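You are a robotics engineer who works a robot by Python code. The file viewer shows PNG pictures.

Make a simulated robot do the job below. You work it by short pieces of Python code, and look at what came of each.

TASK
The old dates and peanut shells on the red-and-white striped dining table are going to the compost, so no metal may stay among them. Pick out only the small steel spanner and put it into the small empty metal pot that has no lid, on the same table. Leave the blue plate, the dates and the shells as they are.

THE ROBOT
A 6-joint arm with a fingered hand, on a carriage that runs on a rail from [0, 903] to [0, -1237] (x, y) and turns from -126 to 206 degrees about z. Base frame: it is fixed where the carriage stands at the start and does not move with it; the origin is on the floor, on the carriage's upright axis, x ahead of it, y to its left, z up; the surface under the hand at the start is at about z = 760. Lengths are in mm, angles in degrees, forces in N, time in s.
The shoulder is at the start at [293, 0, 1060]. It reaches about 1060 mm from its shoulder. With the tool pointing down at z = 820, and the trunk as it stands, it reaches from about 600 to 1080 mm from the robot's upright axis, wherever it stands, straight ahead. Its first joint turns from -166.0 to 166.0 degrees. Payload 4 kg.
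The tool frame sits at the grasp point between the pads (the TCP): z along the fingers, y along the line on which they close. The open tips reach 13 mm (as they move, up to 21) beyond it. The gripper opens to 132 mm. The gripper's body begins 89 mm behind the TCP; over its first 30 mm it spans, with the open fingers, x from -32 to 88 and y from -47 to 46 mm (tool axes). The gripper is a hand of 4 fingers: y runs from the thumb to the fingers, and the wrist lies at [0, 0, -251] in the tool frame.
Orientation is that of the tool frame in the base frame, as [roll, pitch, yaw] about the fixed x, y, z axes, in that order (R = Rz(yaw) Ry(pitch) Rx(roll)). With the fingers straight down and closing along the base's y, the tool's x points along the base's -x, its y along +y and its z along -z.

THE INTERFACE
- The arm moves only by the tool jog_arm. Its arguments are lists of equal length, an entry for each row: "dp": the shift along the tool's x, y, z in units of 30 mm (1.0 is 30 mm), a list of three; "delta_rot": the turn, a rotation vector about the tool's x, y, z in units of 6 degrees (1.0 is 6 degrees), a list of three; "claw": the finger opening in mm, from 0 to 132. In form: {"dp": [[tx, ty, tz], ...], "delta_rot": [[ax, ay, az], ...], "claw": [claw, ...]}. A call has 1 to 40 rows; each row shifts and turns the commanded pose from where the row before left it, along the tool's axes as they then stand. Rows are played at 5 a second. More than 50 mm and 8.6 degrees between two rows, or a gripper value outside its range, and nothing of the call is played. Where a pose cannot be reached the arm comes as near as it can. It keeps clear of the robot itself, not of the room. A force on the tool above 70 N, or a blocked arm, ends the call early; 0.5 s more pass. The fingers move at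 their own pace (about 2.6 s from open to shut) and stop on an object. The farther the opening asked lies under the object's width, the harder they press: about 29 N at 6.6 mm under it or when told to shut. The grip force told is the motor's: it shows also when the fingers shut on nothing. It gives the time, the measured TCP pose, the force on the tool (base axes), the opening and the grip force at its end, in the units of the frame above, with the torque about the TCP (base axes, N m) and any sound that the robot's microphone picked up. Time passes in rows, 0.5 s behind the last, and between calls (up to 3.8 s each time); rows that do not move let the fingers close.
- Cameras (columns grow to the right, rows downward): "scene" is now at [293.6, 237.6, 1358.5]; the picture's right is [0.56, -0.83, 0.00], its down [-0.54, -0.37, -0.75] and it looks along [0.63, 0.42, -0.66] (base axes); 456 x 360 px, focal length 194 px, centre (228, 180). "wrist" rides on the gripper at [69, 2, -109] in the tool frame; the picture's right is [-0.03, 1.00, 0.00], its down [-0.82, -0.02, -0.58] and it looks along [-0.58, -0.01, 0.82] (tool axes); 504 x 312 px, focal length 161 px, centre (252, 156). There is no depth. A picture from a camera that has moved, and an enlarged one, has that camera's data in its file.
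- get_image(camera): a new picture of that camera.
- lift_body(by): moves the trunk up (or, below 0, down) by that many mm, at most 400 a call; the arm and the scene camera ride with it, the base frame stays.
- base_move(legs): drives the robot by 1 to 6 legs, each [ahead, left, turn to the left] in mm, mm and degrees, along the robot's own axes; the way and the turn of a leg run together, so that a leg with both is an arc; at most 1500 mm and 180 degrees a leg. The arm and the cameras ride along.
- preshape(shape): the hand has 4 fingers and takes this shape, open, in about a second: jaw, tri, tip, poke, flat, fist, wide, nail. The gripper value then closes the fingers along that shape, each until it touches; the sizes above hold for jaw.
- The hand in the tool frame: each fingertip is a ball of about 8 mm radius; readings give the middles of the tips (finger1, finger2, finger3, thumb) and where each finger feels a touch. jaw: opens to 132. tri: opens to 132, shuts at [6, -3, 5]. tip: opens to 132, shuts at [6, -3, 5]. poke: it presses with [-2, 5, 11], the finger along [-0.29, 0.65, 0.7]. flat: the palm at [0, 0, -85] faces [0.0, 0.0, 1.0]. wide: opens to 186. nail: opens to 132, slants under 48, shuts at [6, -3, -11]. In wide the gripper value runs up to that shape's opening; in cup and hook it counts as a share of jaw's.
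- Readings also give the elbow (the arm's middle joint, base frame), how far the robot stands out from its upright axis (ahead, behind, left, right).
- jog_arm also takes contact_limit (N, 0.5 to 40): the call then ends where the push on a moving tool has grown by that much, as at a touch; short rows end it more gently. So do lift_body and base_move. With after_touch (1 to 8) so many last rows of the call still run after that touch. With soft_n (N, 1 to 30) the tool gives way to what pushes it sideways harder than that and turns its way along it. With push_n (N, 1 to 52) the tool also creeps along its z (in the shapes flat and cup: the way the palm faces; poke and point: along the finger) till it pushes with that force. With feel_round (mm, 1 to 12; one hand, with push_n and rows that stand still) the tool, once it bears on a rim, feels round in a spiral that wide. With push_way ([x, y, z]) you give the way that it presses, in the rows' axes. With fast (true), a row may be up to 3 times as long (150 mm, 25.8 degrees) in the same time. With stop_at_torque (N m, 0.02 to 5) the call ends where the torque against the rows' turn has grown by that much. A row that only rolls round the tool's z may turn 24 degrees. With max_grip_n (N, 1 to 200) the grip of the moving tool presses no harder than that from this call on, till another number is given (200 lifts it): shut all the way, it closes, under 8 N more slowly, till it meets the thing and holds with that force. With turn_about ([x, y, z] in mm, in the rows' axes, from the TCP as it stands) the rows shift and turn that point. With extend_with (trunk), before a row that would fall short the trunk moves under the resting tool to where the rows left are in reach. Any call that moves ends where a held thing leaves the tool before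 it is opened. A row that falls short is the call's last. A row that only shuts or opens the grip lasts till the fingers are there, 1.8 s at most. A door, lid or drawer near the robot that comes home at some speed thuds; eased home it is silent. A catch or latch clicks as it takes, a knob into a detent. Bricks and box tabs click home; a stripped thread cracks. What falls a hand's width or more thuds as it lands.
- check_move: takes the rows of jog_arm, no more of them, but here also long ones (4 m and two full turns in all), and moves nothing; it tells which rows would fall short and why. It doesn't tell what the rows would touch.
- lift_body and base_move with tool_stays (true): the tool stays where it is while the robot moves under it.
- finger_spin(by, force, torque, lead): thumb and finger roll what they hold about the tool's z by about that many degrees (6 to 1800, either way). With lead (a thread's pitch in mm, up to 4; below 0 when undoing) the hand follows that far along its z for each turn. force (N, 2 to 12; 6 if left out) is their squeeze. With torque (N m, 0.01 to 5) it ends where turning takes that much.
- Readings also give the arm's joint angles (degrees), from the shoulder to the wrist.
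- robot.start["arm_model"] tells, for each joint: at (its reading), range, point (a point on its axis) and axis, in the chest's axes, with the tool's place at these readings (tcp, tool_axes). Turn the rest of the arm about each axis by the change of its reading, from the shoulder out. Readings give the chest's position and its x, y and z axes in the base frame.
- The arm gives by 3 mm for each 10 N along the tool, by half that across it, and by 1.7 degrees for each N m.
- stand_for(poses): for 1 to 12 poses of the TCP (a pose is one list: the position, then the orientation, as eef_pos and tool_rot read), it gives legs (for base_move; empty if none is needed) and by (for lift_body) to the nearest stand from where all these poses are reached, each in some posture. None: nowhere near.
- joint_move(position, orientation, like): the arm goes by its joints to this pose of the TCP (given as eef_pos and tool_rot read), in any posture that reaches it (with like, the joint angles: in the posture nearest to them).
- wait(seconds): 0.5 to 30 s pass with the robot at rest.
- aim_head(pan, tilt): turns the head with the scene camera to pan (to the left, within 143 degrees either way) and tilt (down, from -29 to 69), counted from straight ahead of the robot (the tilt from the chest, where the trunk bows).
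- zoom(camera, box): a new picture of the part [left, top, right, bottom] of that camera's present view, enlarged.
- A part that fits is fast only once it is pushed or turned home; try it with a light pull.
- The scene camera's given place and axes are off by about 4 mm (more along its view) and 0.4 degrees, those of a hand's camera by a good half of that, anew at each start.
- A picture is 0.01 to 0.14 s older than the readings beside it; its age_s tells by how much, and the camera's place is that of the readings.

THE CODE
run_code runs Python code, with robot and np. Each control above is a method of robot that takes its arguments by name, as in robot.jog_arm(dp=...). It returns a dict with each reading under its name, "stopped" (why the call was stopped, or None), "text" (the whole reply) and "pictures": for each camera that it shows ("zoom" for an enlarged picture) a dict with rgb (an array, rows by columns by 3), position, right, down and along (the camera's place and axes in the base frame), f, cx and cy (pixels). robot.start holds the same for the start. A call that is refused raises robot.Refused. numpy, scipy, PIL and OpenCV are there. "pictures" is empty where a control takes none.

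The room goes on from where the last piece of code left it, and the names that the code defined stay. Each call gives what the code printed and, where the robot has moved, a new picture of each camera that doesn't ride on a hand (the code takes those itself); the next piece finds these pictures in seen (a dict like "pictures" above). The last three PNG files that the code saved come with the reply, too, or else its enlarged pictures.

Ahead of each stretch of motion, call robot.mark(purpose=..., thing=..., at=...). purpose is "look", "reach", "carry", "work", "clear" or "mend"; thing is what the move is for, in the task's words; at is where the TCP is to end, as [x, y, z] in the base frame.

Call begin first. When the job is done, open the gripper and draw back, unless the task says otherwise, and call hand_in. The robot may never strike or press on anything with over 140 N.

Request:
begin()

```text
The code runs in /workdir/runs/start0.
time: 0.0
eef_pos: [642.3, 385.0, 1087.4]
tool_rot: [-179.9, -0.1, 179.9]
force: [0.2, 0.9, 0.0]
wrist_torque: [-0.02, 0.01, 0.01]
gripper_width: 132.1
finger_force: 0.0
shape: jaw
fingertips: [[18.4, 73.7, 5.7], [-17.7, 74.5, 5.1], [-18.1, -74.5, 5.9], [17.3, -74.1, 4.9]]
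joint angles: [-47.8, 16.6, 0.0, 97.3, 0.0, 66.1, -42.2]
elbow: [401.3, 115.1, 1453.7]
trunk travel left (down, up): [-375.0, 253.0]
robot x, y, heading: [-2.5, 2.0, 0.3]
stands out: [701.0, 300.0, 1133.0, 1467.0]
chest position: [293.1, -0.3, 1060.2]
chest axes: [[1.0, 0.0, 0.0], [0.0, 1.0, 0.0], [0.0, 0.0, 1.0]]
head pan, tilt: [34.0, 41.1]
at 0 s; pictures: scene
```

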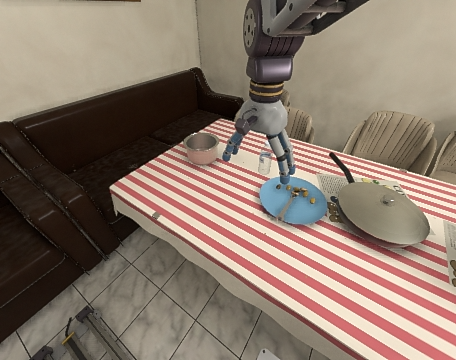

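```python
from PIL import Image
print({k:v for k,v in robot.start.items() if k not in('pictures','text')})
def save(p,name,s=1):
    im=Image.fromarray(np.asarray(p['rgb']).astype('uint8'))
    if s!=1: im=im.resize((im.width*s,im.height*s),Image.LANCZOS)
    im.save(name)
def cam(p): return {k:v for k,v in p.items() if k!='rgb'}
r=robot.zoom(camera='scene',box=[255,165,335,235]); z1=r['pictures']['zoom']; print(cam(z1), z1['rgb'].shape); save(z1,'z1.png')
r=robot.zoom(camera='scene',box=[165,115,285,195]); z2=r['pictures']['zoom']; print(cam(z2)); save(z2,'z2.png')
r=robot.get_image(camera='wrist'); w0=r['pictures']['wrist']; print(cam(w0)); save(w0,'w0.png',2)
```

```text
{'stopped': None, 'time': 0.0, 'eef_pos': [642.3, 385.0, 1087.4], 'tool_rot': [-179.9, -0.1, 179.9], 'force': [0.2, 0.9, 0.0], 'wrist_torque': [-0.02, 0.01, 0.01], 'gripper_width': 132.1, 'finger_force': 0.0, 'shape': 'jaw', 'fingertips': [[18.4, 73.7, 5.7], [-17.7, 74.5, 5.1], [-18.1, -74.5, 5.9], [17.3, -74.1, 4.9]], 'joint angles': [-47.8, 16.6, 0.0, 97.3, 0.0, 66.1, -42.2], 'elbow': [401.3, 115.1, 1453.7], 'trunk travel left (down, up)': [-375.0, 253.0], 'robot x, y, heading': [-2.5, 2.0, 0.3], 'stands out': [701.0, 300.0, 1133.0, 1467.0], 'chest position': [293.1, -0.3, 1060.2], 'chest axes': [[1.0, 0.0, 0.0], [0.0, 1.0, 0.0], [0.0, 0.0, 1.0]], 'head pan, tilt': [34.0, 41.1], 'arm_model': {'at': [-47.76, 16.58, 0.0, 97.34, 0.0, 66.07, -42.25], 'range': [[-164.0, 164.0], [-84.0, 118.0], [0.0, 0.0], [2.0, 147.0], [-164.0, 164.0], [-115.0, 115.0], [-172.0, 172.0]], 'point': [[0.0, 0.0, -162.5], [0.0, 0.0, 0.0], [24.4, 26.9, 121.9], [107.1, 118.0, 395.0], [192.0, 211.4, 382.8], [349.1, 384.4, 279.1], [349.1, 384.4, 209.1]], 'axis': [[0.0, 0.0, -1.0], [-0.7403, 0.6723, 0.0], [0.0, 0.0, 0.0], [-0.7403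, 0.6723, 0.0], [0.6145, 0.6767, -0.4055], [-0.7403, 0.6723, -0.0001], [0.0001, 0.0, -1.0]], 'slides': [False, False, False, False, False, False, False], 'tcp': [349.1, 384.4, 27.8], 'tool_axes': [[-1.0, -0.0001, -0.0001], [-0.0001, 1.0, 0.0], [0.0001, 0.0, -1.0]]}}
{'position': array([ 293.6,  237.6, 1358.5]), 'right': array([ 0.559 , -0.8292,  0.    ]), 'down': array([-0.5448, -0.3673, -0.7538]), 'along': array([ 0.6251,  0.4214, -0.6571]), 'f': 998.5, 'cx': -116.6, 'cy': 77.1, 'age_s': 0.104} (360, 456, 3)
{'position': array([ 293.6,  237.6, 1358.5]), 'right': array([ 0.559 , -0.8292,  0.    ]), 'down': array([-0.5448, -0.3673, -0.7538]), 'along': array([ 0.6251,  0.4214, -0.6571]), 'f': 737.8, 'cx': 239.4, 'cy': 275.0, 'age_s': 0.104}
{'position': array([ 572.6,  385.9, 1197.8]), 'right': array([ 2.720e-02,  9.997e-01, -6.000e-04]), 'down': array([ 0.8167, -0.0218,  0.5767]), 'along': array([ 0.5765, -0.0162, -0.817 ]), 'f': 161.2, 'cx': 252.0, 'cy': 156.0, 'age_s': 0.12}
at 0 s; pictures: z1.png, z2.png, w0.png
```

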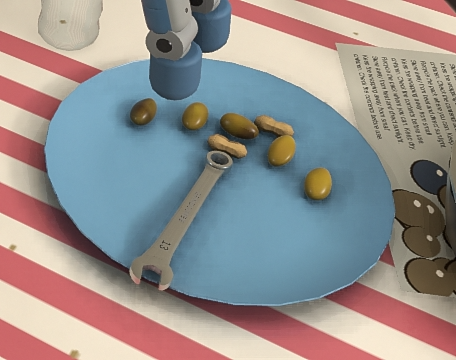

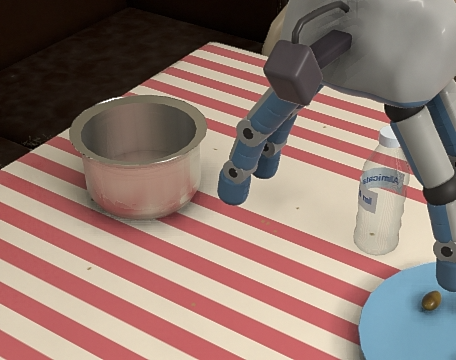

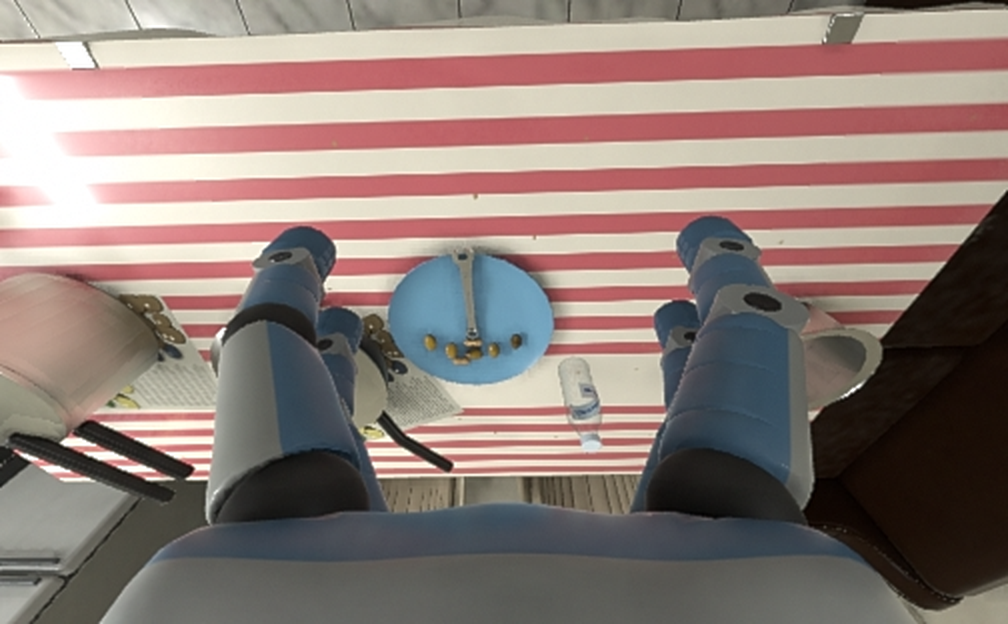

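```python
r=robot.zoom(camera='wrist',box=[186,116,286,196]); wz=r['pictures']['zoom']; print(cam(wz), wz['rgb'].shape); save(wz,'wz.png',2)
r=robot.zoom(camera='scene',box=[266,180,316,230]); sz=r['pictures']['zoom']; print(cam(sz), sz['rgb'].shape); save(sz,'sz.png',2)
r=robot.zoom(camera='wrist',box=[370,130,470,220]); wp=r['pictures']['zoom']; print(cam(wp), wp['rgb'].shape); save(wp,'wp.png',2)
```

```text
{'position': array([ 572.6,  385.9, 1197.8]), 'right': array([ 2.720e-02,  9.997e-01, -6.000e-04]), 'down': array([ 0.8167, -0.0218,  0.5767]), 'along': array([ 0.5765, -0.0162, -0.817 ]), 'f': 628.7, 'cx': 314.4, 'cy': 156.0, 'age_s': 0.12} (312, 504, 3)
{'position': array([ 293.6,  237.6, 1358.5]), 'right': array([ 0.559 , -0.8292,  0.    ]), 'down': array([-0.5448, -0.3673, -0.7538]), 'along': array([ 0.6251,  0.4214, -0.6571]), 'f': 1397.9, 'cx': -225.6, 'cy': 0.0, 'age_s': 0.104} (360, 456, 3)
{'position': array([ 572.6,  385.9, 1197.8]), 'right': array([ 2.720e-02,  9.997e-01, -6.000e-04]), 'down': array([ 0.8167, -0.0218,  0.5767]), 'along': array([ 0.5765, -0.0162, -0.817 ]), 'f': 558.9, 'cx': -330.4, 'cy': 90.1, 'age_s': 0.12} (312, 504, 3)
at 0 s; pictures: wz.png, sz.png, wp.png
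```

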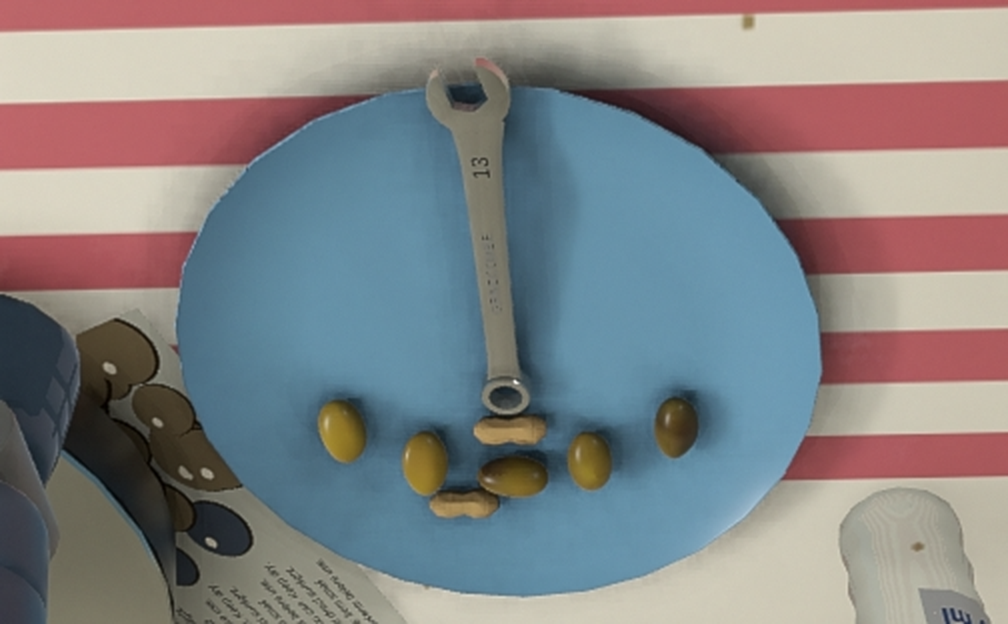

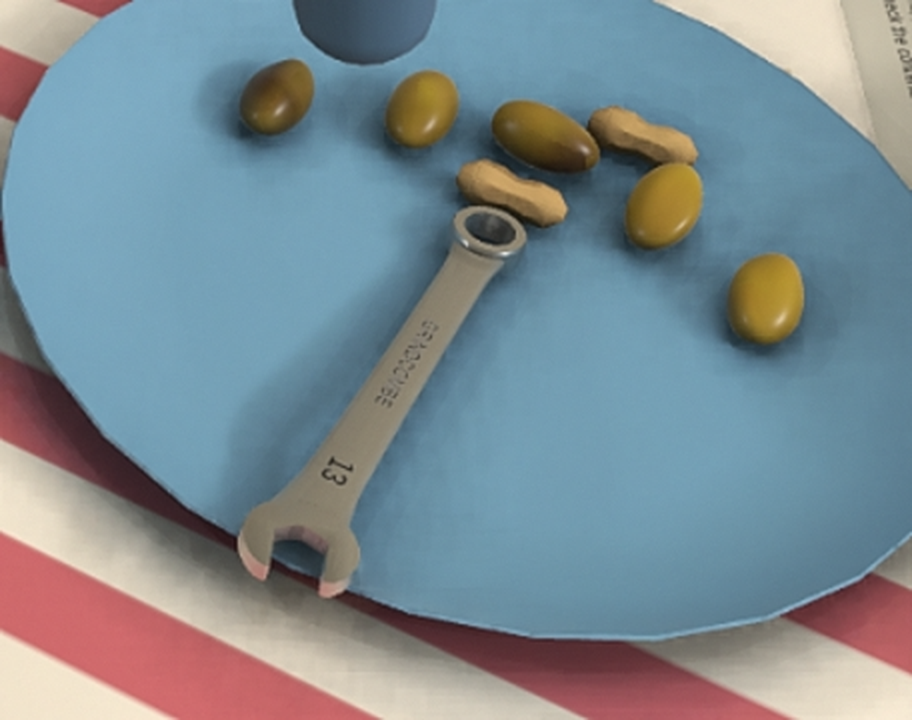

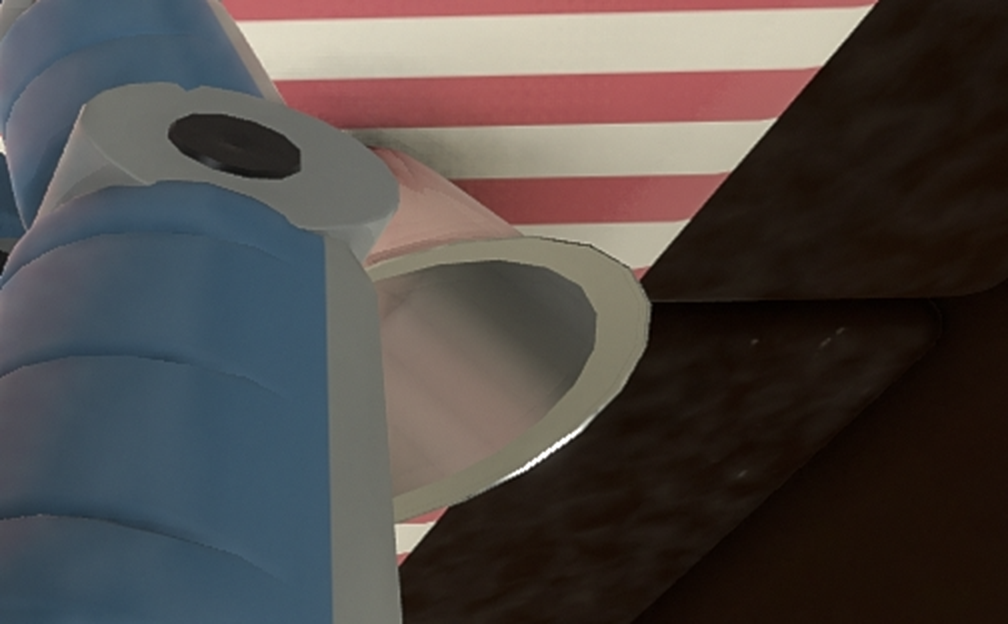

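```python
def ray(p,u,v,s=1):
    u/=s; v/=s
    d=np.array(p['along'])+np.array(p['right'])*(u-p['cx'])/p['f']+np.array(p['down'])*(v-p['cy'])/p['f']
    return np.array(p['position'],float), d/np.linalg.norm(d)
def tri(*rs):
    A=np.zeros((3,3));b=np.zeros(3)
    for o,d in rs:
        M=np.eye(3)-np.outer(d,d);A+=M;b+=M@o
    x=np.linalg.solve(A,b)
    return x.round(1),[round(float(np.linalg.norm(np.cross(x-o,d))),1) for o,d in rs]
def onz(r,z):
    o,d=r; return (o+d*(z-o[2])/d[2]).round(1)
def proj(p,X,s=1):
    v=np.array(X)-p['position']; z=v@p['along']
    return np.array([p['cx']+p['f']*(v@p['right'])/z,p['cy']+p['f']*(v@p['down'])/z])*s
pts={'ring':((505,396),(490,229)),'13':((482,168),(337,471)),'jawroot':((467,110),(298,526)),'date_l':((677,427),(277,96)),'date2':((589,461),(422,108)),'date3':((513,477),(545,135)),'date4':((424,463),(664,206)),'date5':((342,431),(766,298)),'nut':((510,430),(513,192)),'txt0':((497,312),(431,322)),'txt1':((487,235),(384,405))}
for k,(a,b) in pts.items():
    print(k,tri(ray(wz,*a,2),ray(sz,*b,2)))
r=robot.zoom(camera='scene',box=[175,125,230,172]); sp=r['pictures']['zoom']; print(cam(sp), sp['rgb'].shape); save(sp,'sp.png',2)
```

```text
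ring (array([899.3, 325.7, 792.6]), [0.4, 0.4])
13 (array([790.1, 327.2, 796.1]), [0.9, 0.9])
jawroot (array([761.8, 326.4, 804.7]), [2.2, 2.2])
date_l (array([917.6, 397. , 792.6]), [0.8, 0.8])
date2 (array([933.7, 359.1, 795. ]), [0.6, 0.6])
date3 (array([943.1, 325.5, 794.3]), [0.2, 0.2])
date4 (array([934.6, 287.9, 793.5]), [0.3, 0.3])
date5 (array([919.7, 253.9, 789. ]), [0.2, 0.2])
nut (array([920.1, 325.9, 789.9]), [0.4, 0.4])
txt0 (array([856.1, 326.5, 793. ]), [0.8, 0.8])
txt1 (array([820.1, 326. , 793.7]), [0.8, 0.8])
{'position': array([ 293.6,  237.6, 1358.5]), 'right': array([ 0.559 , -0.8292,  0.    ]), 'down': array([-0.5448, -0.3673, -0.7538]), 'along': array([ 0.6251,  0.4214, -0.6571]), 'f': 1487.1, 'cx': 423.3, 'cy': 421.3, 'age_s': 0.104} (360, 456, 3)
at 0 s; pictures: sp.png
```

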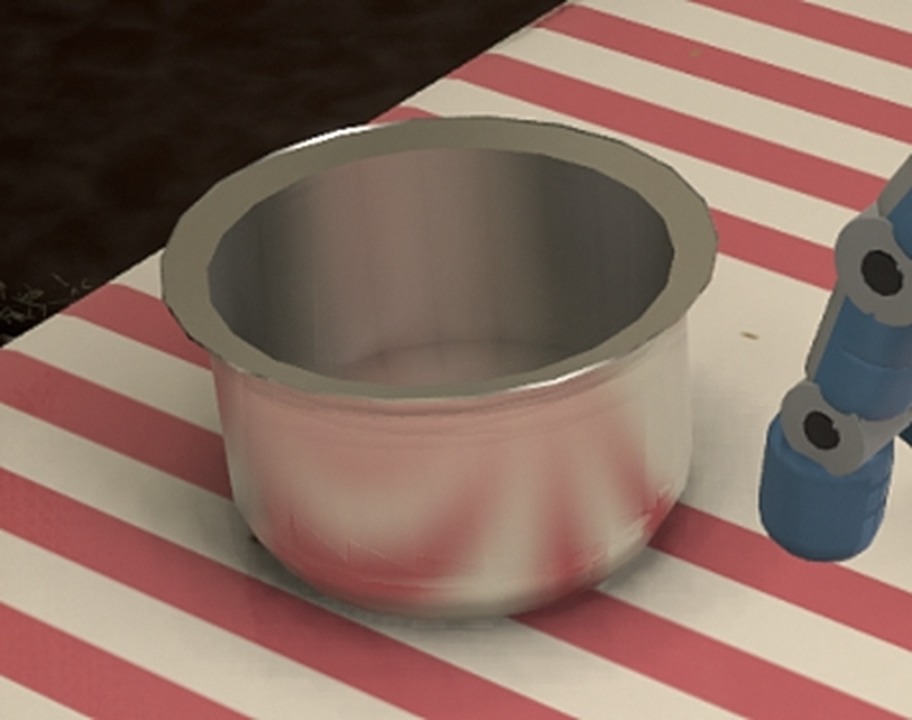

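```python
from scipy.optimize import least_squares
def fitc(obs,x0):
    def res(x):
        out=[]
        for p,pl,s in obs:
            for u,v in pl:
                o,d=ray(p,u,v,s); q=o+d*(x[2]-o[2])/d[2]
                out.append(np.hypot(q[0]-x[0],q[1]-x[1])-x[3])
        return out
    f=least_squares(res,x0); return f.x.round(1),np.round(np.std(f.fun),2)
so=[(162,275),(175,225),(215,185),(270,155),(340,130),(410,118),(480,115),(560,125),(640,152),(700,200),(718,245),(705,285),(665,330),(600,368),(520,390),(430,399),(340,396),(270,380),(205,348),(172,310)]
wo=[(370,265),(440,245),(520,236),(590,246),(635,275),(650,310),(645,345),(625,390),(585,430),(530,470),(460,502),(400,520)]
wi=[(380,283),(440,265),(500,260),(550,268),(585,292),(597,320),(592,355),(570,395),(530,435),(470,470),(400,495)]
si=[(207,280),(220,240),(260,200),(320,170),(400,151),(480,148),(560,160),(630,190),(668,225),(674,260),(650,305),(600,345),(520,375),(430,386),(340,381),(270,358),(222,320)]
print('outer',fitc([(sp,so,2),(wp,wo,2)],[850,800,850,90]))
print('inner',fitc([(sp,si,2),(wp,wi,2)],[850,800,850,70]))
pw=[(177,325),(185,262),(215,205),(255,160),(320,118),(400,92),(560,90),(640,112),(710,152),(770,210),(808,275),(821,350),(812,420),(785,475),(735,528),(670,567),(590,592),(520,597),(440,588),(350,562),(270,515),(215,450),(187,390)]
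ps=[(3,200),(15,130),(50,65),(10,280),(45,360),(105,440),(180,500),(400,610),(530,636),(650,639),(770,618),(860,580),(900,190),(830,115),(745,50)]
print('plate',fitc([(wz,pw,2),(sz,ps,2)],[880,320,790,130]))
# table specks
s0=robot.start['pictures']['scene']
print('clip', tri(ray(w0,840,40,2),ray(s0,158,214)))
print('bottle top',tri(ray(w0,592,445,2),ray(z2,390,131)), 'base', onz(ray(z2,377,243),760))
print('speck',tri(ray(wz,748,21,2),ray(z1,12,247)))
print('pot bottom front',onz(ray(sp,465,615,2),760))
for k,(a) in {'jawtipL':(435,70),'jawtipR':(483,60),'ringend':(506,416)}.items(): print(k,onz(ray(wz,*a,2),797))
print(tri(ray(wz,483,62,2),ray(sz,255,568,2)),tri(ray(wz,437,70,2),ray(sz,333,586,2)))
for v,(a,b) in {150:(459,505),200:(468,506),250:(475,510),300:(481,513),360:(488,517)}.items():
    A=onz(ray(wz,a,v,2),794);B=onz(ray(wz,b,v,2),794);print(A,B,np.linalg.norm(A-B))
```

```text
outer (array([951.3, 845.1, 851.3,  93.4]), np.float64(1.88))
inner (array([955.7, 849.8, 843.5,  79. ]), np.float64(1.3))
plate (array([889.9, 325.9, 791.7, 131.6]), np.float64(1.21))
clip (array([544.1, 738.7, 756.4]), [0.4, 0.4])
bottle top (array([931.3, 482.1, 973. ]), [0.7, 0.7]) base [1015.3  508.6  760. ]
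speck (array([746.6, 424.8, 771.2]), [1.7, 1.7])
pot bottom front [887.8 792.6 760. ]
jawtipL [751.9 314.2 797. ]
jawtipR [748.7 331.  797. ]
ringend [906.8 325.7 797. ]
(array([748.2, 331.9, 797.9]), [1.1, 1.1]) (array([751.5, 314.7, 798.9]), [0.6, 0.6])
[784.5 318.7 794. ] [784.9 335.2 794. ] 16.504847772699993
[805.3 319.8 794. ] [805.6 333.9 794. ] 14.103191128251757
[827.1 320.3 794. ] [827.5 333.6 794. ] 13.306013678032963
[850.3 320.4 794. ] [850.6 332.8 794. ] 12.403628501370108
[879.7 320.4 794. ] [880.1 332.1 794. ] 11.706835610018663
at 0 s; pictures: none, as the robot has not moved
```

```python
from scipy.spatial.transform import Rotation as Rot, Slerp
state={'r':robot.start}
def RR(e): return Rot.from_euler('xyz',e,degrees=True)
def pose():
    r=state['r']; return np.array(r['eef_pos'],float),RR(r['tool_rot'])
def show(r):
    state['r']=r
    print({k:r.get(k) for k in ('stopped','time','eef_pos','tool_rot','force','wrist_torque','gripper_width','finger_force','fingertips','joint angles')})
def rows(path,p=None,R=None):
    if p is None: p,R=pose()
    dp=[];dr=[];cl=[]
    for q,Q,c in path:
        dp.append((R.inv().apply(np.array(q)-p)/30).tolist()); dr.append((np.degrees((R.inv()*Q).as_rotvec())/6).tolist()); cl.append(float(c))
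        p,R=np.array(q,float),Q
    return dict(dp=dp,delta_rot=dr,claw=cl)
def ease(n): 
    t=np.arange(1,n+1)/n; return 0.5-0.5*np.cos(np.pi*t)
def bez(P,t):
    P=[np.array(x,float) for x in P]
    while len(P)>1: P=[(1-t)*a+t*b for a,b in zip(P[:-1],P[1:])]
    return P[0]
def curve(P,R0,R1,c0,c1,n):
    S=Slerp([0,1],Rot.concatenate([R0,R1]))
    return [(bez(P,t),S(min(1,t)),c0+(c1-c0)*(i+1)/n) for i,t in enumerate(ease(n))]
p,R=pose()
Rd=RR([180,0,180])
goal=[818,326,865]
a=rows(curve([p,[800,332,1000],goal],R,Rd,132,40,13))
print(robot.check_move(**a)['text'])
robot.mark(purpose='reach',thing='small steel spanner',at=[818,326,800])
r=robot.jog_arm(**a); show(r)
w1=robot.get_image(camera='wrist')['pictures']['wrist']; save(w1,'w1.png',2); print(cam(w1))
w1z=robot.zoom(camera='wrist',box=[172,30,332,210])['pictures']['zoom']; save(w1z,'w1z.png',3); print(cam(w1z))
```

```text
every row is in reach
fingertips at the last pose, as now bent (base frame): [[800.0, 400.0, 860.0], [836.0, 400.0, 860.0], [837.0, 252.0, 860.0], [801.0, 252.0, 860.0]]
{'stopped': None, 'time': 3.1, 'eef_pos': [818.4, 325.5, 865.2], 'tool_rot': [-179.9, -0.1, 179.9], 'force': [0.5, -0.3, -0.8], 'wrist_torque': [0.04, 0.0, 0.0], 'gripper_width': 42.9, 'finger_force': 0.6, 'fingertips': [[17.5, 29.5, 5.3], [-17.2, 29.5, 4.9], [-18.2, -28.4, 5.5], [17.7, -28.2, 4.7]], 'joint angles': [-31.8, 42.6, 0.0, 90.4, 0.0, 46.9, -58.2]}
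{'position': array([749.2, 326.9, 975. ]), 'right': array([2.490e-02, 9.997e-01, 5.000e-04]), 'down': array([ 0.8159, -0.0206,  0.5778]), 'along': array([ 0.5777, -0.014 , -0.8162]), 'f': 161.2, 'cx': 252.0, 'cy': 156.0, 'age_s': 0.109}
{'position': array([749.2, 326.9, 975. ]), 'right': array([2.490e-02, 9.997e-01, 5.000e-04]), 'down': array([ 0.8159, -0.0206,  0.5778]), 'along': array([ 0.5777, -0.014 , -0.8162]), 'f': 279.4, 'cx': 252.0, 'cy': 218.4, 'age_s': 0.109}
at 3 s; pictures: scene, w1.png, w1z.png
```

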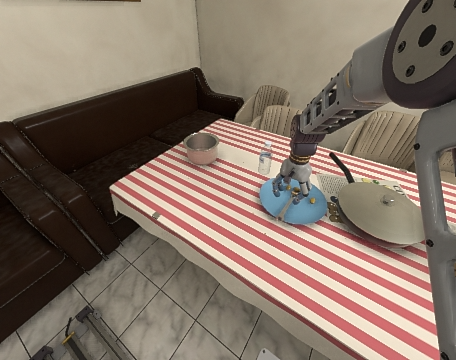

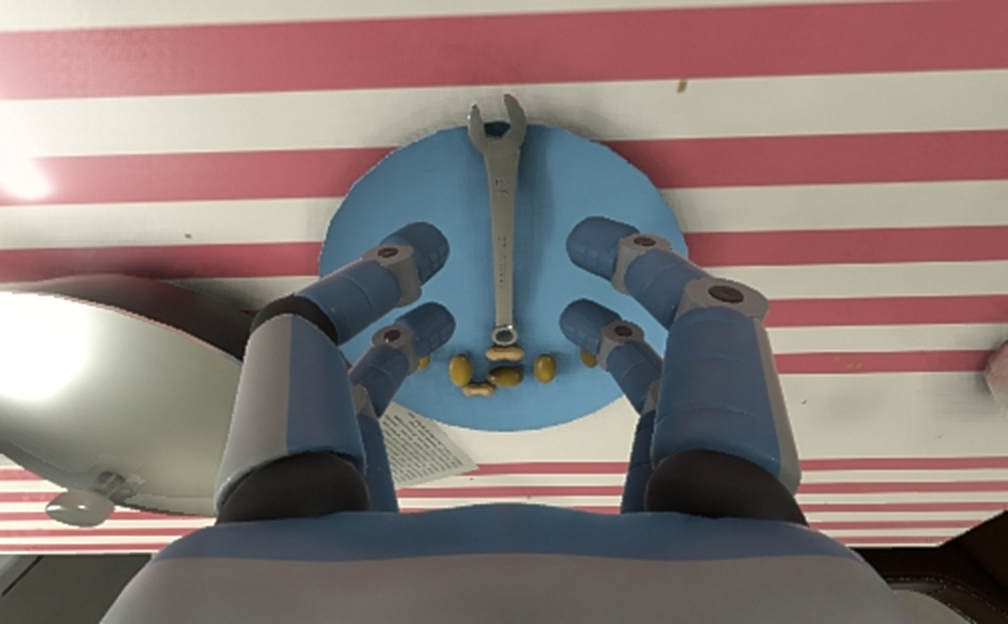

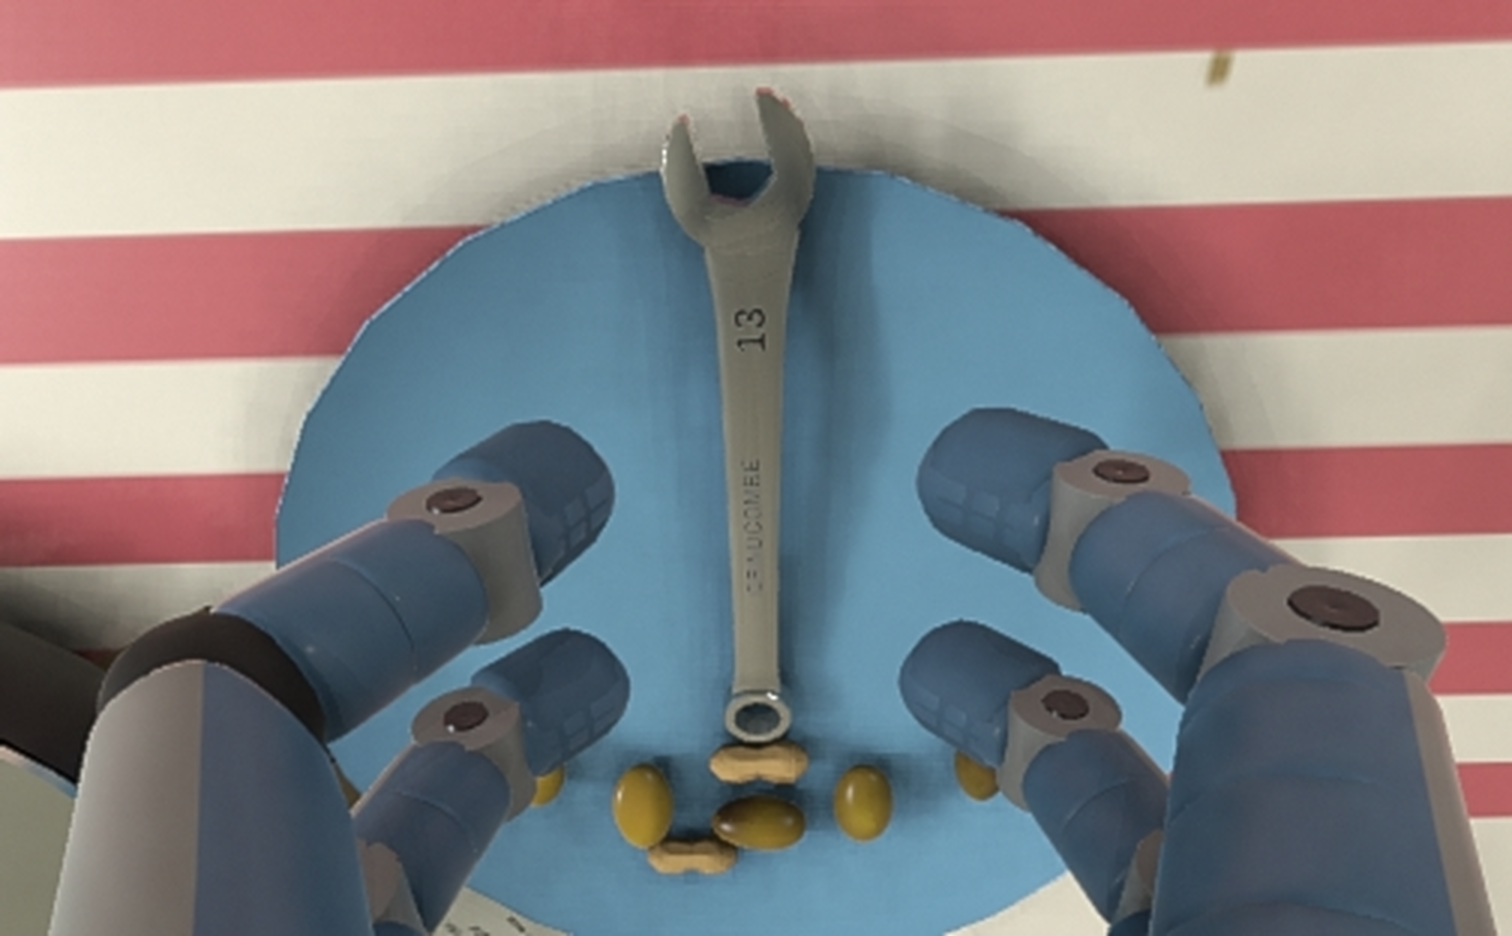

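```python
n1={'ring':(758,715),'13':(751,330),'jawroot':(745,205),'date2':(863,803),'date3':(759,823),'date4':(643,806),'nut':(759,763),'txt0':(756,592),'txt1':(751,460)}
for k,c in n1.items():
    a,b=pts[k]
    print(k,'ww',tri(ray(wz,*a,2),ray(w1z,*c,3)),'ws',tri(ray(sz,*b,2),ray(w1z,*c,3)))
print('tips',tri(ray(wz,483,62,2),ray(w1z,765,92,3)),tri(ray(wz,437,70,2),ray(w1z,683,120,3)))
print('speck',tri(ray(wz,748,21,2),ray(w1z,1219,68,3)),tri(ray(z1,12,247),ray(w1z,1219,68,3)))
p1=[(276,540),(305,415),(368,322),(465,240),(590,183),(885,174),(1015,216),(1125,302),(1197,400),(1235,500)]
print('plate ww',fitc([(wz,pw,2),(w1z,p1,3)],[880,320,790,130]),'all',fitc([(wz,pw,2),(w1z,p1,3),(sz,ps,2)],[880,320,790,130]))
for v,(a,b) in {260:(708,796),330:(718,786),400:(724,782),500:(730,779),600:(733,778),680:(735,778)}.items():
    A=onz(ray(w1z,a,v,3),792);B=onz(ray(w1z,b,v,3),792);print((A+B)/2,np.linalg.norm(A-B).round(1))
s1=robot.zoom(camera='scene',box=[262,170,322,230])['pictures']['zoom']; save(s1,'s1.png',2)
r=robot.get_image(camera='wrist'); print(r['text'])
print(state['r']['fingertips'])
p,R=pose()
im=Image.open('s1.png').convert('RGB')
from PIL import ImageDraw
d=ImageDraw.Draw(im)
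for t in state['r']['fingertips']:
    u,v=proj(s1,p+R.apply(t),2); rr=8*s1['f']*2/((p-s1['position'])@s1['along']); d.ellipse([u-rr,v-rr,u+rr,v+rr],outline='red')
im.save('s1.png')
im=Image.open('w1z.png').convert('RGB'); d=ImageDraw.Draw(im)
for t in state['r']['fingertips']:
    X=p+R.apply(t);u,v=proj(w1z,X,3); rr=8*w1z['f']*3/((X-w1z['position'])@w1z['along']); d.ellipse([u-rr,v-rr,u+rr,v+rr],outline='red')
im.save('w1zz.png')
```

```text
ring ww (array([909.9, 323.6, 779.6]), [0.3, 0.3]) ws (array([893.8, 324.5, 798. ]), [0.8, 0.8])
13 ww (array([797. , 324.8, 784.8]), [0.1, 0.1]) ws (array([795. , 326.8, 790.3]), [2.1, 2.1])
jawroot ww (array([771.9, 323.3, 788.4]), [1.1, 1.1]) ws (array([771.1, 327.1, 792.1]), [2.9, 2.9])
date2 ww (array([951.4, 357.5, 775.9]), [0.1, 0.1]) ws (array([898.2, 351.1, 826.9]), [1.7, 1.7])
date3 ww (array([960.7, 322.7, 775.2]), [0.2, 0.2]) ws (array([924.8, 323.3, 809.5]), [0.4, 0.4])
date4 ww (array([946.8, 284.8, 780. ]), [0.4, 0.4]) ws (array([932.8, 288. , 794.2]), [0.4, 0.4])
nut ww (array([933.4, 323.4, 774.7]), [0.0, 0.0]) ws (array([910.4, 324.2, 799. ]), [0.7, 0.7])
txt0 ww (array([866.5, 324. , 779.5]), [0.1, 0.1]) ws (array([859.3, 325.8, 790. ]), [1.8, 1.8])
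txt1 ww (array([827.5, 323.8, 782.8]), [0.0, 0.0]) ws (array([824.4, 325.6, 789. ]), [1.7, 1.7])
tips (array([754. , 329. , 786.2]), [0.5, 0.5]) (array([758. , 312.6, 783.5]), [0.1, 0.1])
speck (array([752.7, 424.5, 759.2]), [0.1, 0.1]) (array([753.1, 427.1, 759.8]), [2.6, 2.6])
plate ww (array([900.6, 323.2, 779.2, 135.5]), np.float64(0.61)) all (array([897.1, 325.1, 784. , 133.5]), np.float64(1.7))
[781.6 325.4 792. ] 17.6
[795.1 325.  792. ] 14.2
[809.95 324.8  792.  ] 12.8
[833.75 324.5  792.  ] 11.6
[861.45 324.05 792.  ] 11.5
[887.05 323.7  792.  ] 11.8
taken
[[17.5, 29.5, 5.3], [-17.2, 29.5, 4.9], [-18.2, -28.4, 5.5], [17.7, -28.2, 4.7]]
at 3 s; pictures: s1.png, w1zz.png
```

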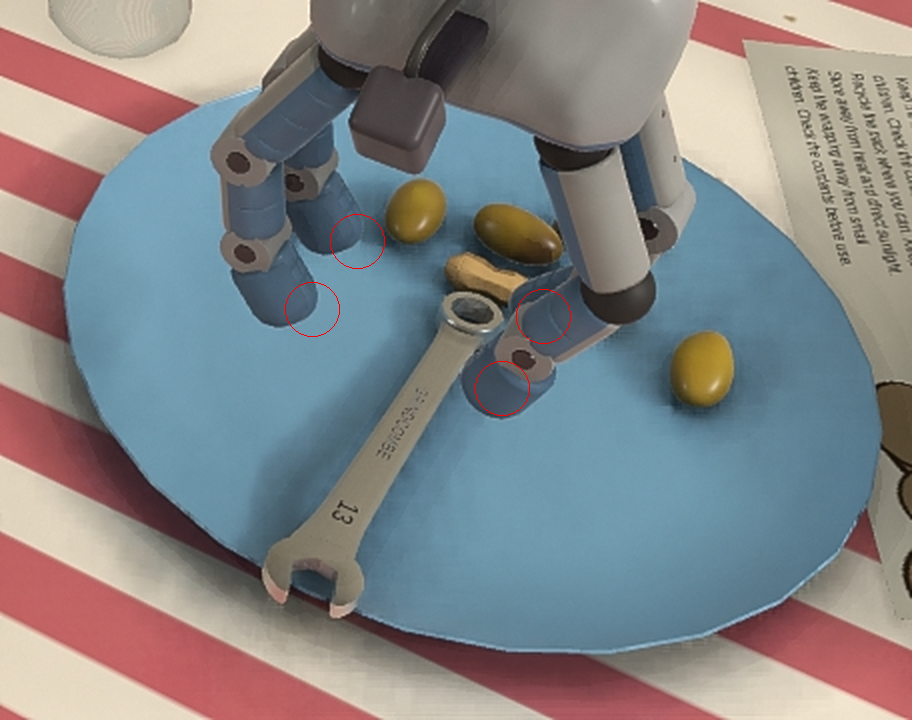

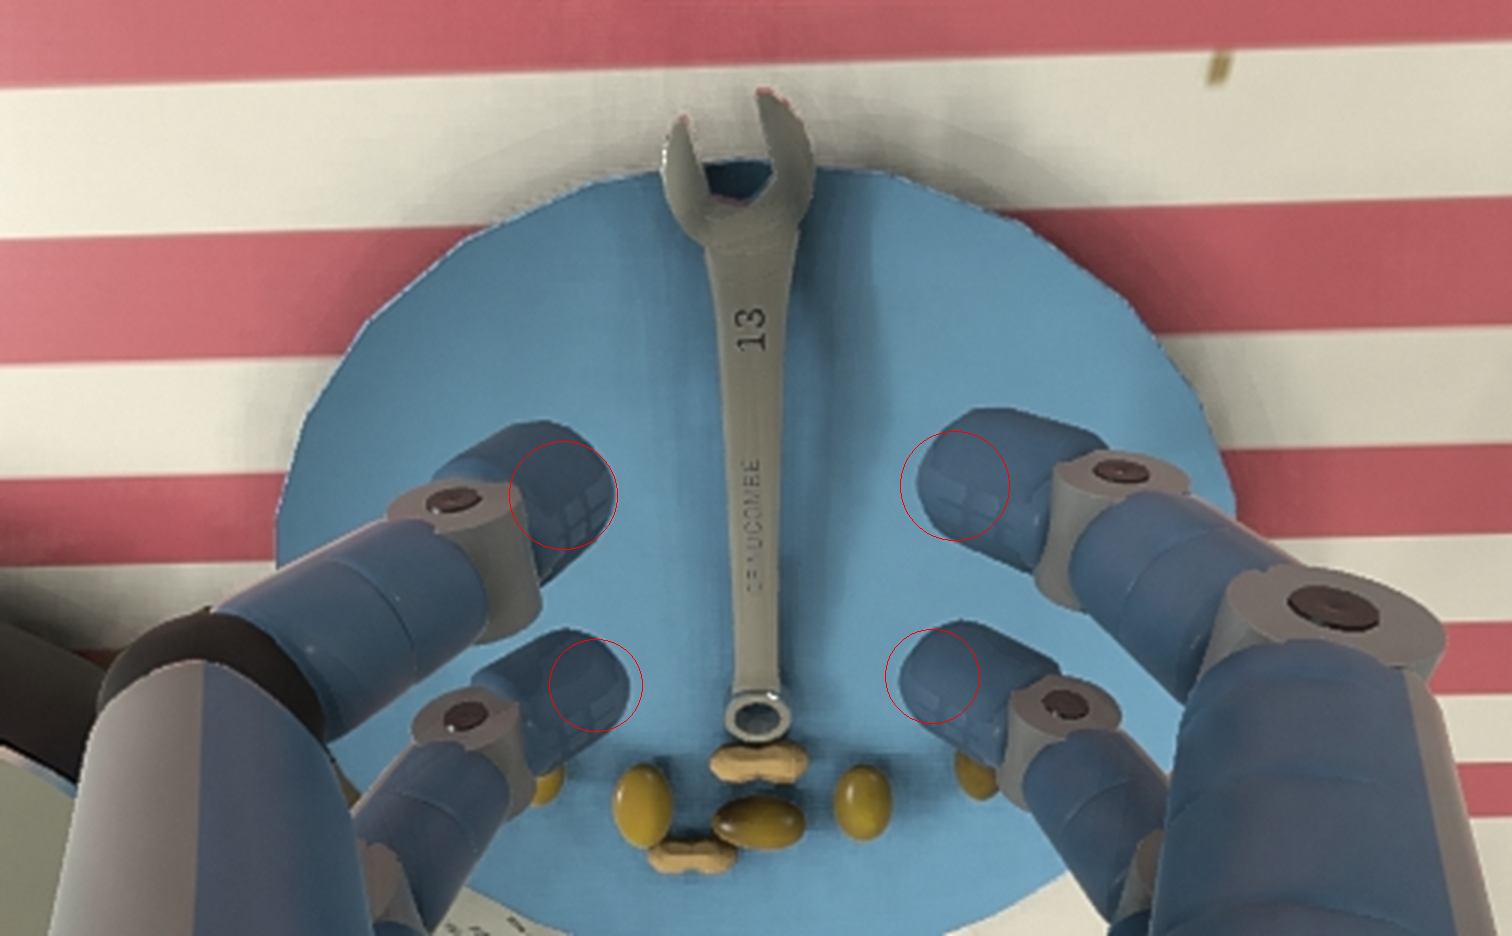

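```python
p,R=pose()
Rg=Rot.from_euler('y',4,degrees=True)*Rot.from_euler('z',-0.5,degrees=True)*Rd
print(Rg.as_matrix().round(3))
g=np.array([819,324.0,786.0])
a=rows(curve([p,g+[0,0,40],g],R,Rg,40,28,10))
r=robot.jog_arm(**a,contact_limit=2.5); show(r)
w2=robot.get_image(camera='wrist')['pictures']['wrist']; save(w2,'w2.png',2)
w2z=robot.zoom(camera='wrist',box=[172,40,332,220])['pictures']['zoom']; save(w2z,'w2z.png',3); print(cam(w2z))
s2=robot.zoom(camera='scene',box=[262,170,322,230])['pictures']['zoom']; save(s2,'s2.png',2)
```

```text
[[-0.998  0.009 -0.07 ]
 [ 0.009  1.     0.   ]
 [ 0.07  -0.001 -0.998]]
{'stopped': None, 'time': 6.9, 'eef_pos': [819.0, 324.0, 787.4], 'tool_rot': [-179.9, -3.7, 179.5], 'force': [0.2, 0.3, -0.1], 'wrist_torque': [-0.05, 0.0, 0.0], 'gripper_width': 28.5, 'finger_force': 0.0, 'fingertips': [[17.7, 22.1, 4.8], [-17.4, 21.9, 4.8], [-17.8, -21.7, 5.7], [18.4, -22.4, 5.4]], 'joint angles': [-30.9, 51.1, 0.0, 87.8, 2.7, 44.4, -60.5]}
{'position': array([757.6, 326.6, 900.6]), 'right': array([ 0.0337,  0.9994, -0.0042]), 'down': array([ 0.8525, -0.0266,  0.522 ]), 'along': array([ 0.5216, -0.0212, -0.8529]), 'f': 279.4, 'cx': 252.0, 'cy': 201.1, 'age_s': 0.126}
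at 7 s; pictures: scene, w2.png, w2z.png, s2.png
```

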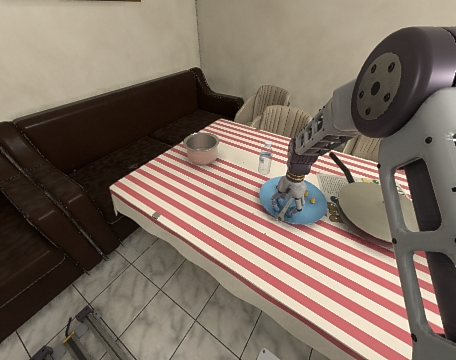

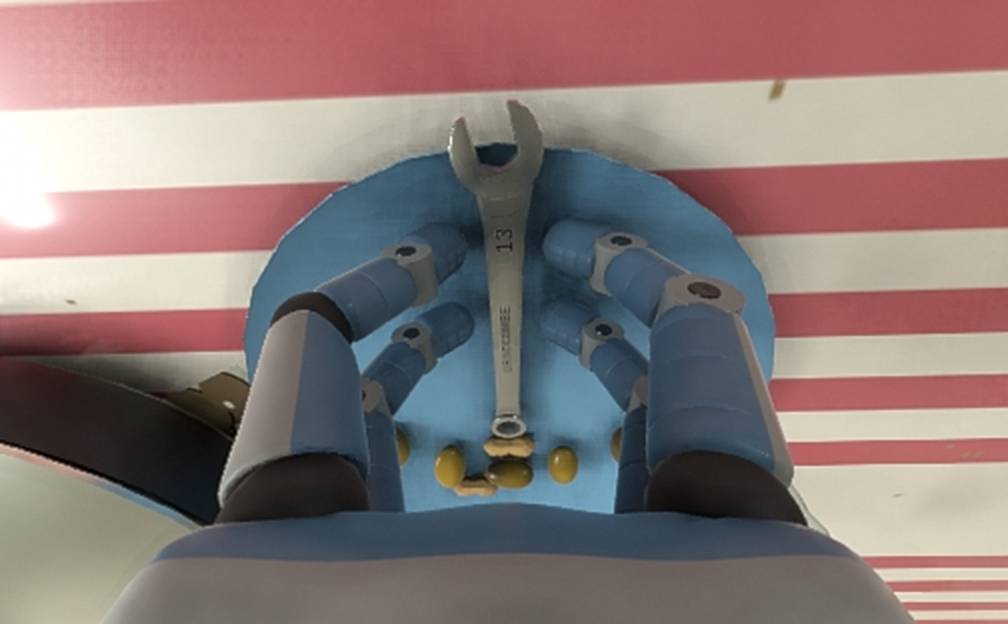

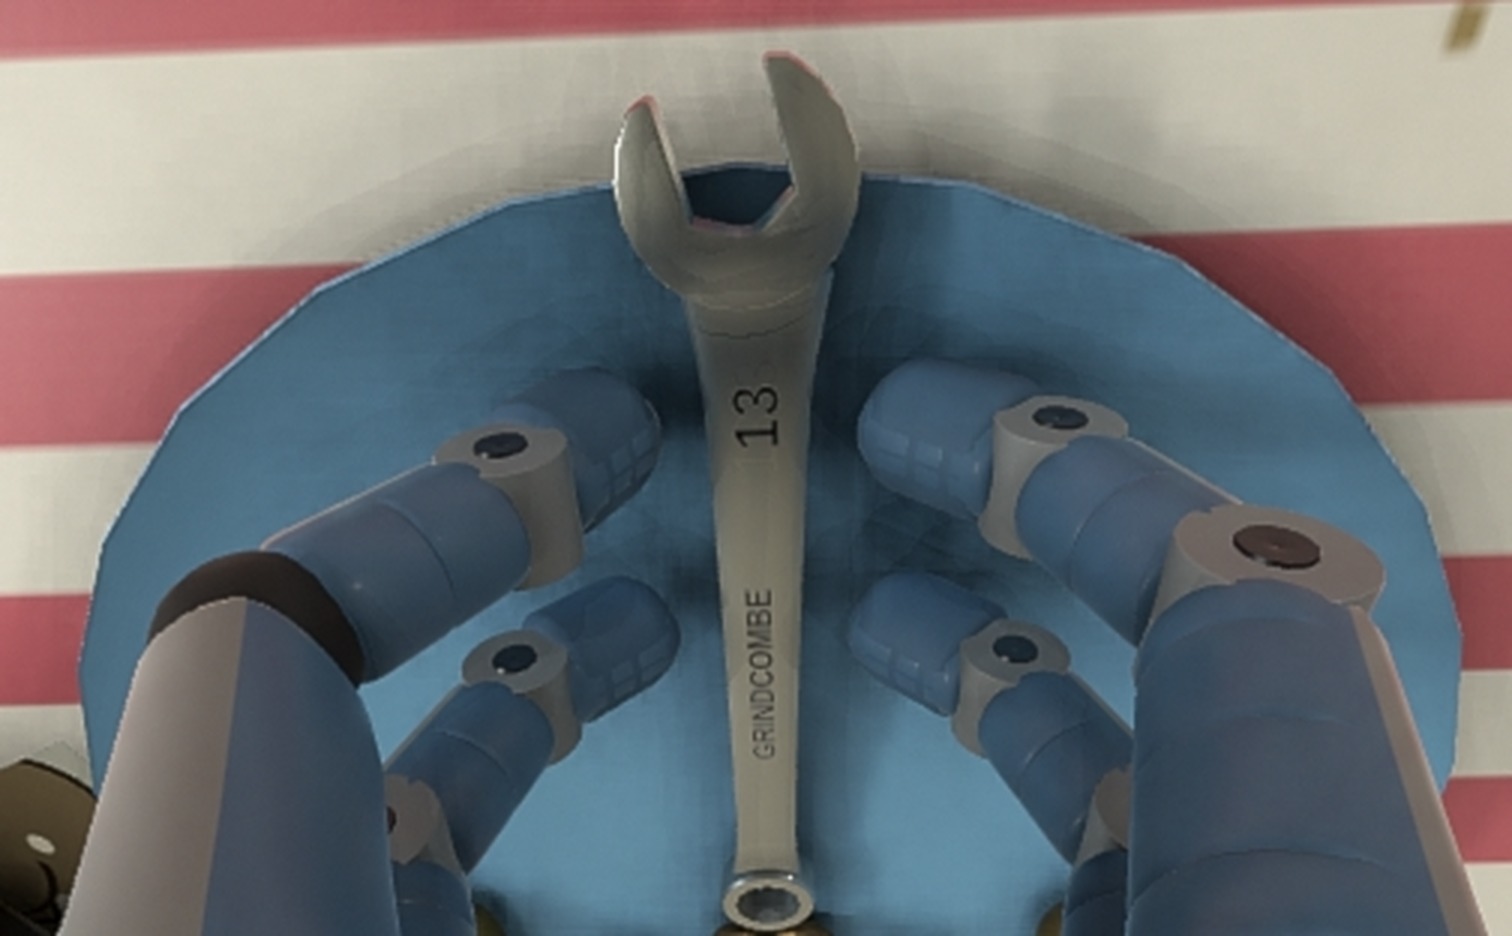

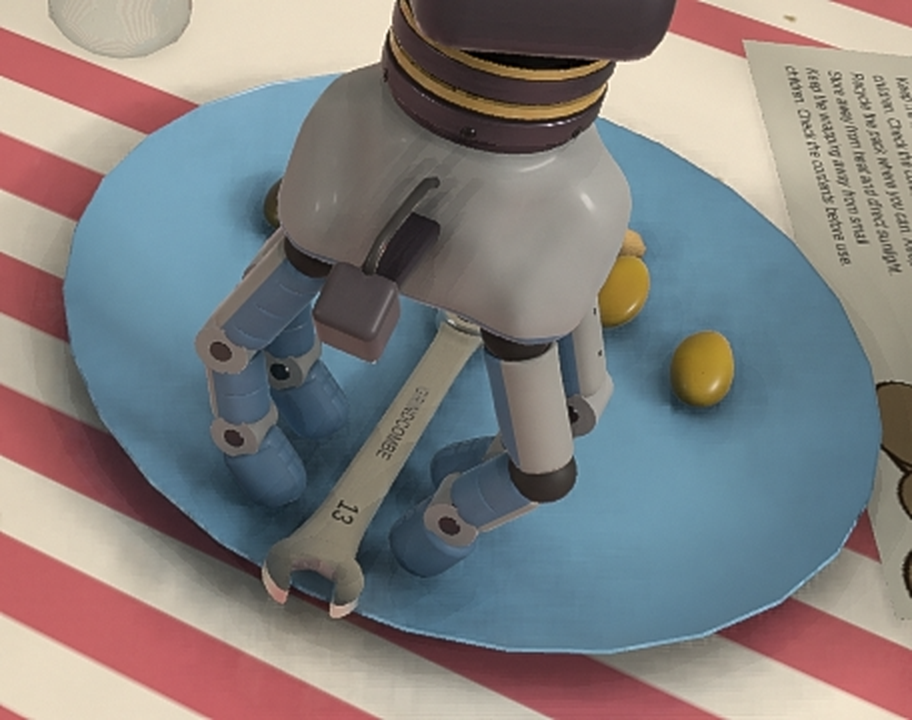

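```python
n2={'ring':(768,901),'13':(756,416),'jawroot':(745,232),'txt0':(764,757),'txt1':(759,590)}
p,R=pose()
for k,c in n2.items():
    a,b=pts[k]
    X,e=tri(ray(wz,*a,2),ray(w1z,*n1[k],3),ray(w2z,*c,3))
    X2,e2=tri(ray(w1z,*n1[k],3),ray(w2z,*c,3))
    print(k,X,e,'tool',R.inv().apply(X-p).round(1),'| 2 views',X2,R.inv().apply(X2-p).round(1))
print('speck',tri(ray(wz,748,21,2),ray(w1z,1219,68,3),ray(w2z,1465,27,3)))
print(state['r']['text'])
```

```text
ring [914.1 323.3 774.3] [0.6, 0.3, 0.3] tool [-95.7   0.1   6.9] | 2 views [914.4 323.5 773.7] [-96.1   0.3   7.5]
13 [797.1 324.8 784.7] [0.1, 0.1, 0.1] tool [21.7  0.6  4.1] | 2 views [796.3 324.8 787.3] [22.7  0.6  1.6]
jawroot [772.1 323.6 788.1] [1.4, 0.7, 0.8] tool [46.8 -0.8  2.3] | 2 views [770.6 324.5 801.9] [ 49.2   0.1 -11.3]
txt0 [867.1 323.9 778.5] [0.1, 0.2, 0.1] tool [-48.6   0.3   5.8] | 2 views [867.6 324.  777.8] [-49.1   0.4   6.4]
txt1 [827.4 323.9 782.8] [0.2, 0.2, 0.4] tool [-8.7 -0.   4. ] | 2 views [828.5 324.  780.4] [-9.9  0.1  6.4]
speck (array([753. , 424.7, 758.8]), [0.3, 0.3, 0.5])
time: 6.9
eef_pos: [819.0, 324.0, 787.4]
tool_rot: [-179.9, -3.7, 179.5]
force: [0.2, 0.3, -0.1]
wrist_torque: [-0.05, 0.0, 0.0]
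gripper_width: 28.5
finger_force: 0.0
shape: jaw
fingertips: [[17.7, 22.1, 4.8], [-17.4, 21.9, 4.8], [-17.8, -21.7, 5.7], [18.4, -22.4, 5.4]]
joint angles: [-30.9, 51.1, 0.0, 87.8, 2.7, 44.4, -60.5]
elbow: [600.6, 180.9, 1293.8]
joints allow a turn about the tool's z of: [230.0, -110.0]
trunk travel left (down, up): [-375.0, 253.0]
robot x, y, heading: [-2.5, 2.0, 0.3]
stands out: [899.0, 300.0, 1133.0, 1467.0]
chest position: [293.1, -0.3, 1060.2]
chest axes: [[1.0, 0.0, 0.0], [0.0, 1.0, 0.0], [0.0, 0.0, 1.0]]
head pan, tilt: [34.0, 41.1]
at 7 s; pictures: none, as the robot has not moved
```

```python
r=robot.jog_arm(dp=[[0,0,1.1/30],[0,0,1.0/30],[0,0,0],[0,0,0],[0,0,0]],delta_rot=[[0,0,0]]*5,claw=[25,21,0,0,0],max_grip_n=14); show(r); print(r['text'])
w3z=robot.zoom(camera='wrist',box=[172,40,332,220])['pictures']['zoom']; save(w3z,'w3z.png',3)
s3=robot.zoom(camera='scene',box=[262,170,322,230])['pictures']['zoom']; save(s3,'s3.png',2)
```

```text
{'stopped': 'stopped in row 5: the held thing left the tool; the commanded pose is now the measured one', 'time': 9.1, 'eef_pos': [818.2, 323.4, 784.3], 'tool_rot': [-179.9, -3.7, 179.5], 'force': [0.5, 0.2, 0.3], 'wrist_torque': [0.02, -0.01, 0.05], 'gripper_width': 6.7, 'finger_force': 13.8, 'fingertips': [[17.5, 5.1, 2.0], [-18.0, 5.5, 2.1], [-17.4, -3.9, 2.1], [17.8, -6.1, 2.7]], 'joint angles': [-30.9, 51.4, 0.0, 87.8, 2.7, 44.2, -60.6]}
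time: 9.1
eef_pos: [818.2, 323.4, 784.3]
tool_rot: [-179.9, -3.7, 179.5]
force: [0.5, 0.2, 0.3]
mean force: [0.05, -0.08, 0.66]
wrist_torque: [0.02, -0.01, 0.05]
gripper_width: 6.7
finger_force: 13.8
shape: jaw
fingertips: [[17.5, 5.1, 2.0], [-18.0, 5.5, 2.1], [-17.4, -3.9, 2.1], [17.8, -6.1, 2.7]]
joint angles: [-30.9, 51.4, 0.0, 87.8, 2.7, 44.2, -60.6]
elbow: [597.6, 182.7, 1294.7]
joints allow a turn about the tool's z of: [230.0, -110.0]
trunk travel left (down, up): [-375.0, 253.0]
robot x, y, heading: [-2.5, 2.0, 0.3]
stands out: [899.0, 300.0, 1133.0, 1467.0]
chest position: [293.1, -0.3, 1060.2]
chest axes: [[1.0, 0.0, 0.0], [0.0, 1.0, 0.0], [0.0, 0.0, 1.0]]
head pan, tilt: [34.0, 41.1]
stopped in row 5: the held thing left the tool; the commanded pose is now the measured one
at 9 s; pictures: scene, w3z.png, s3.png
```

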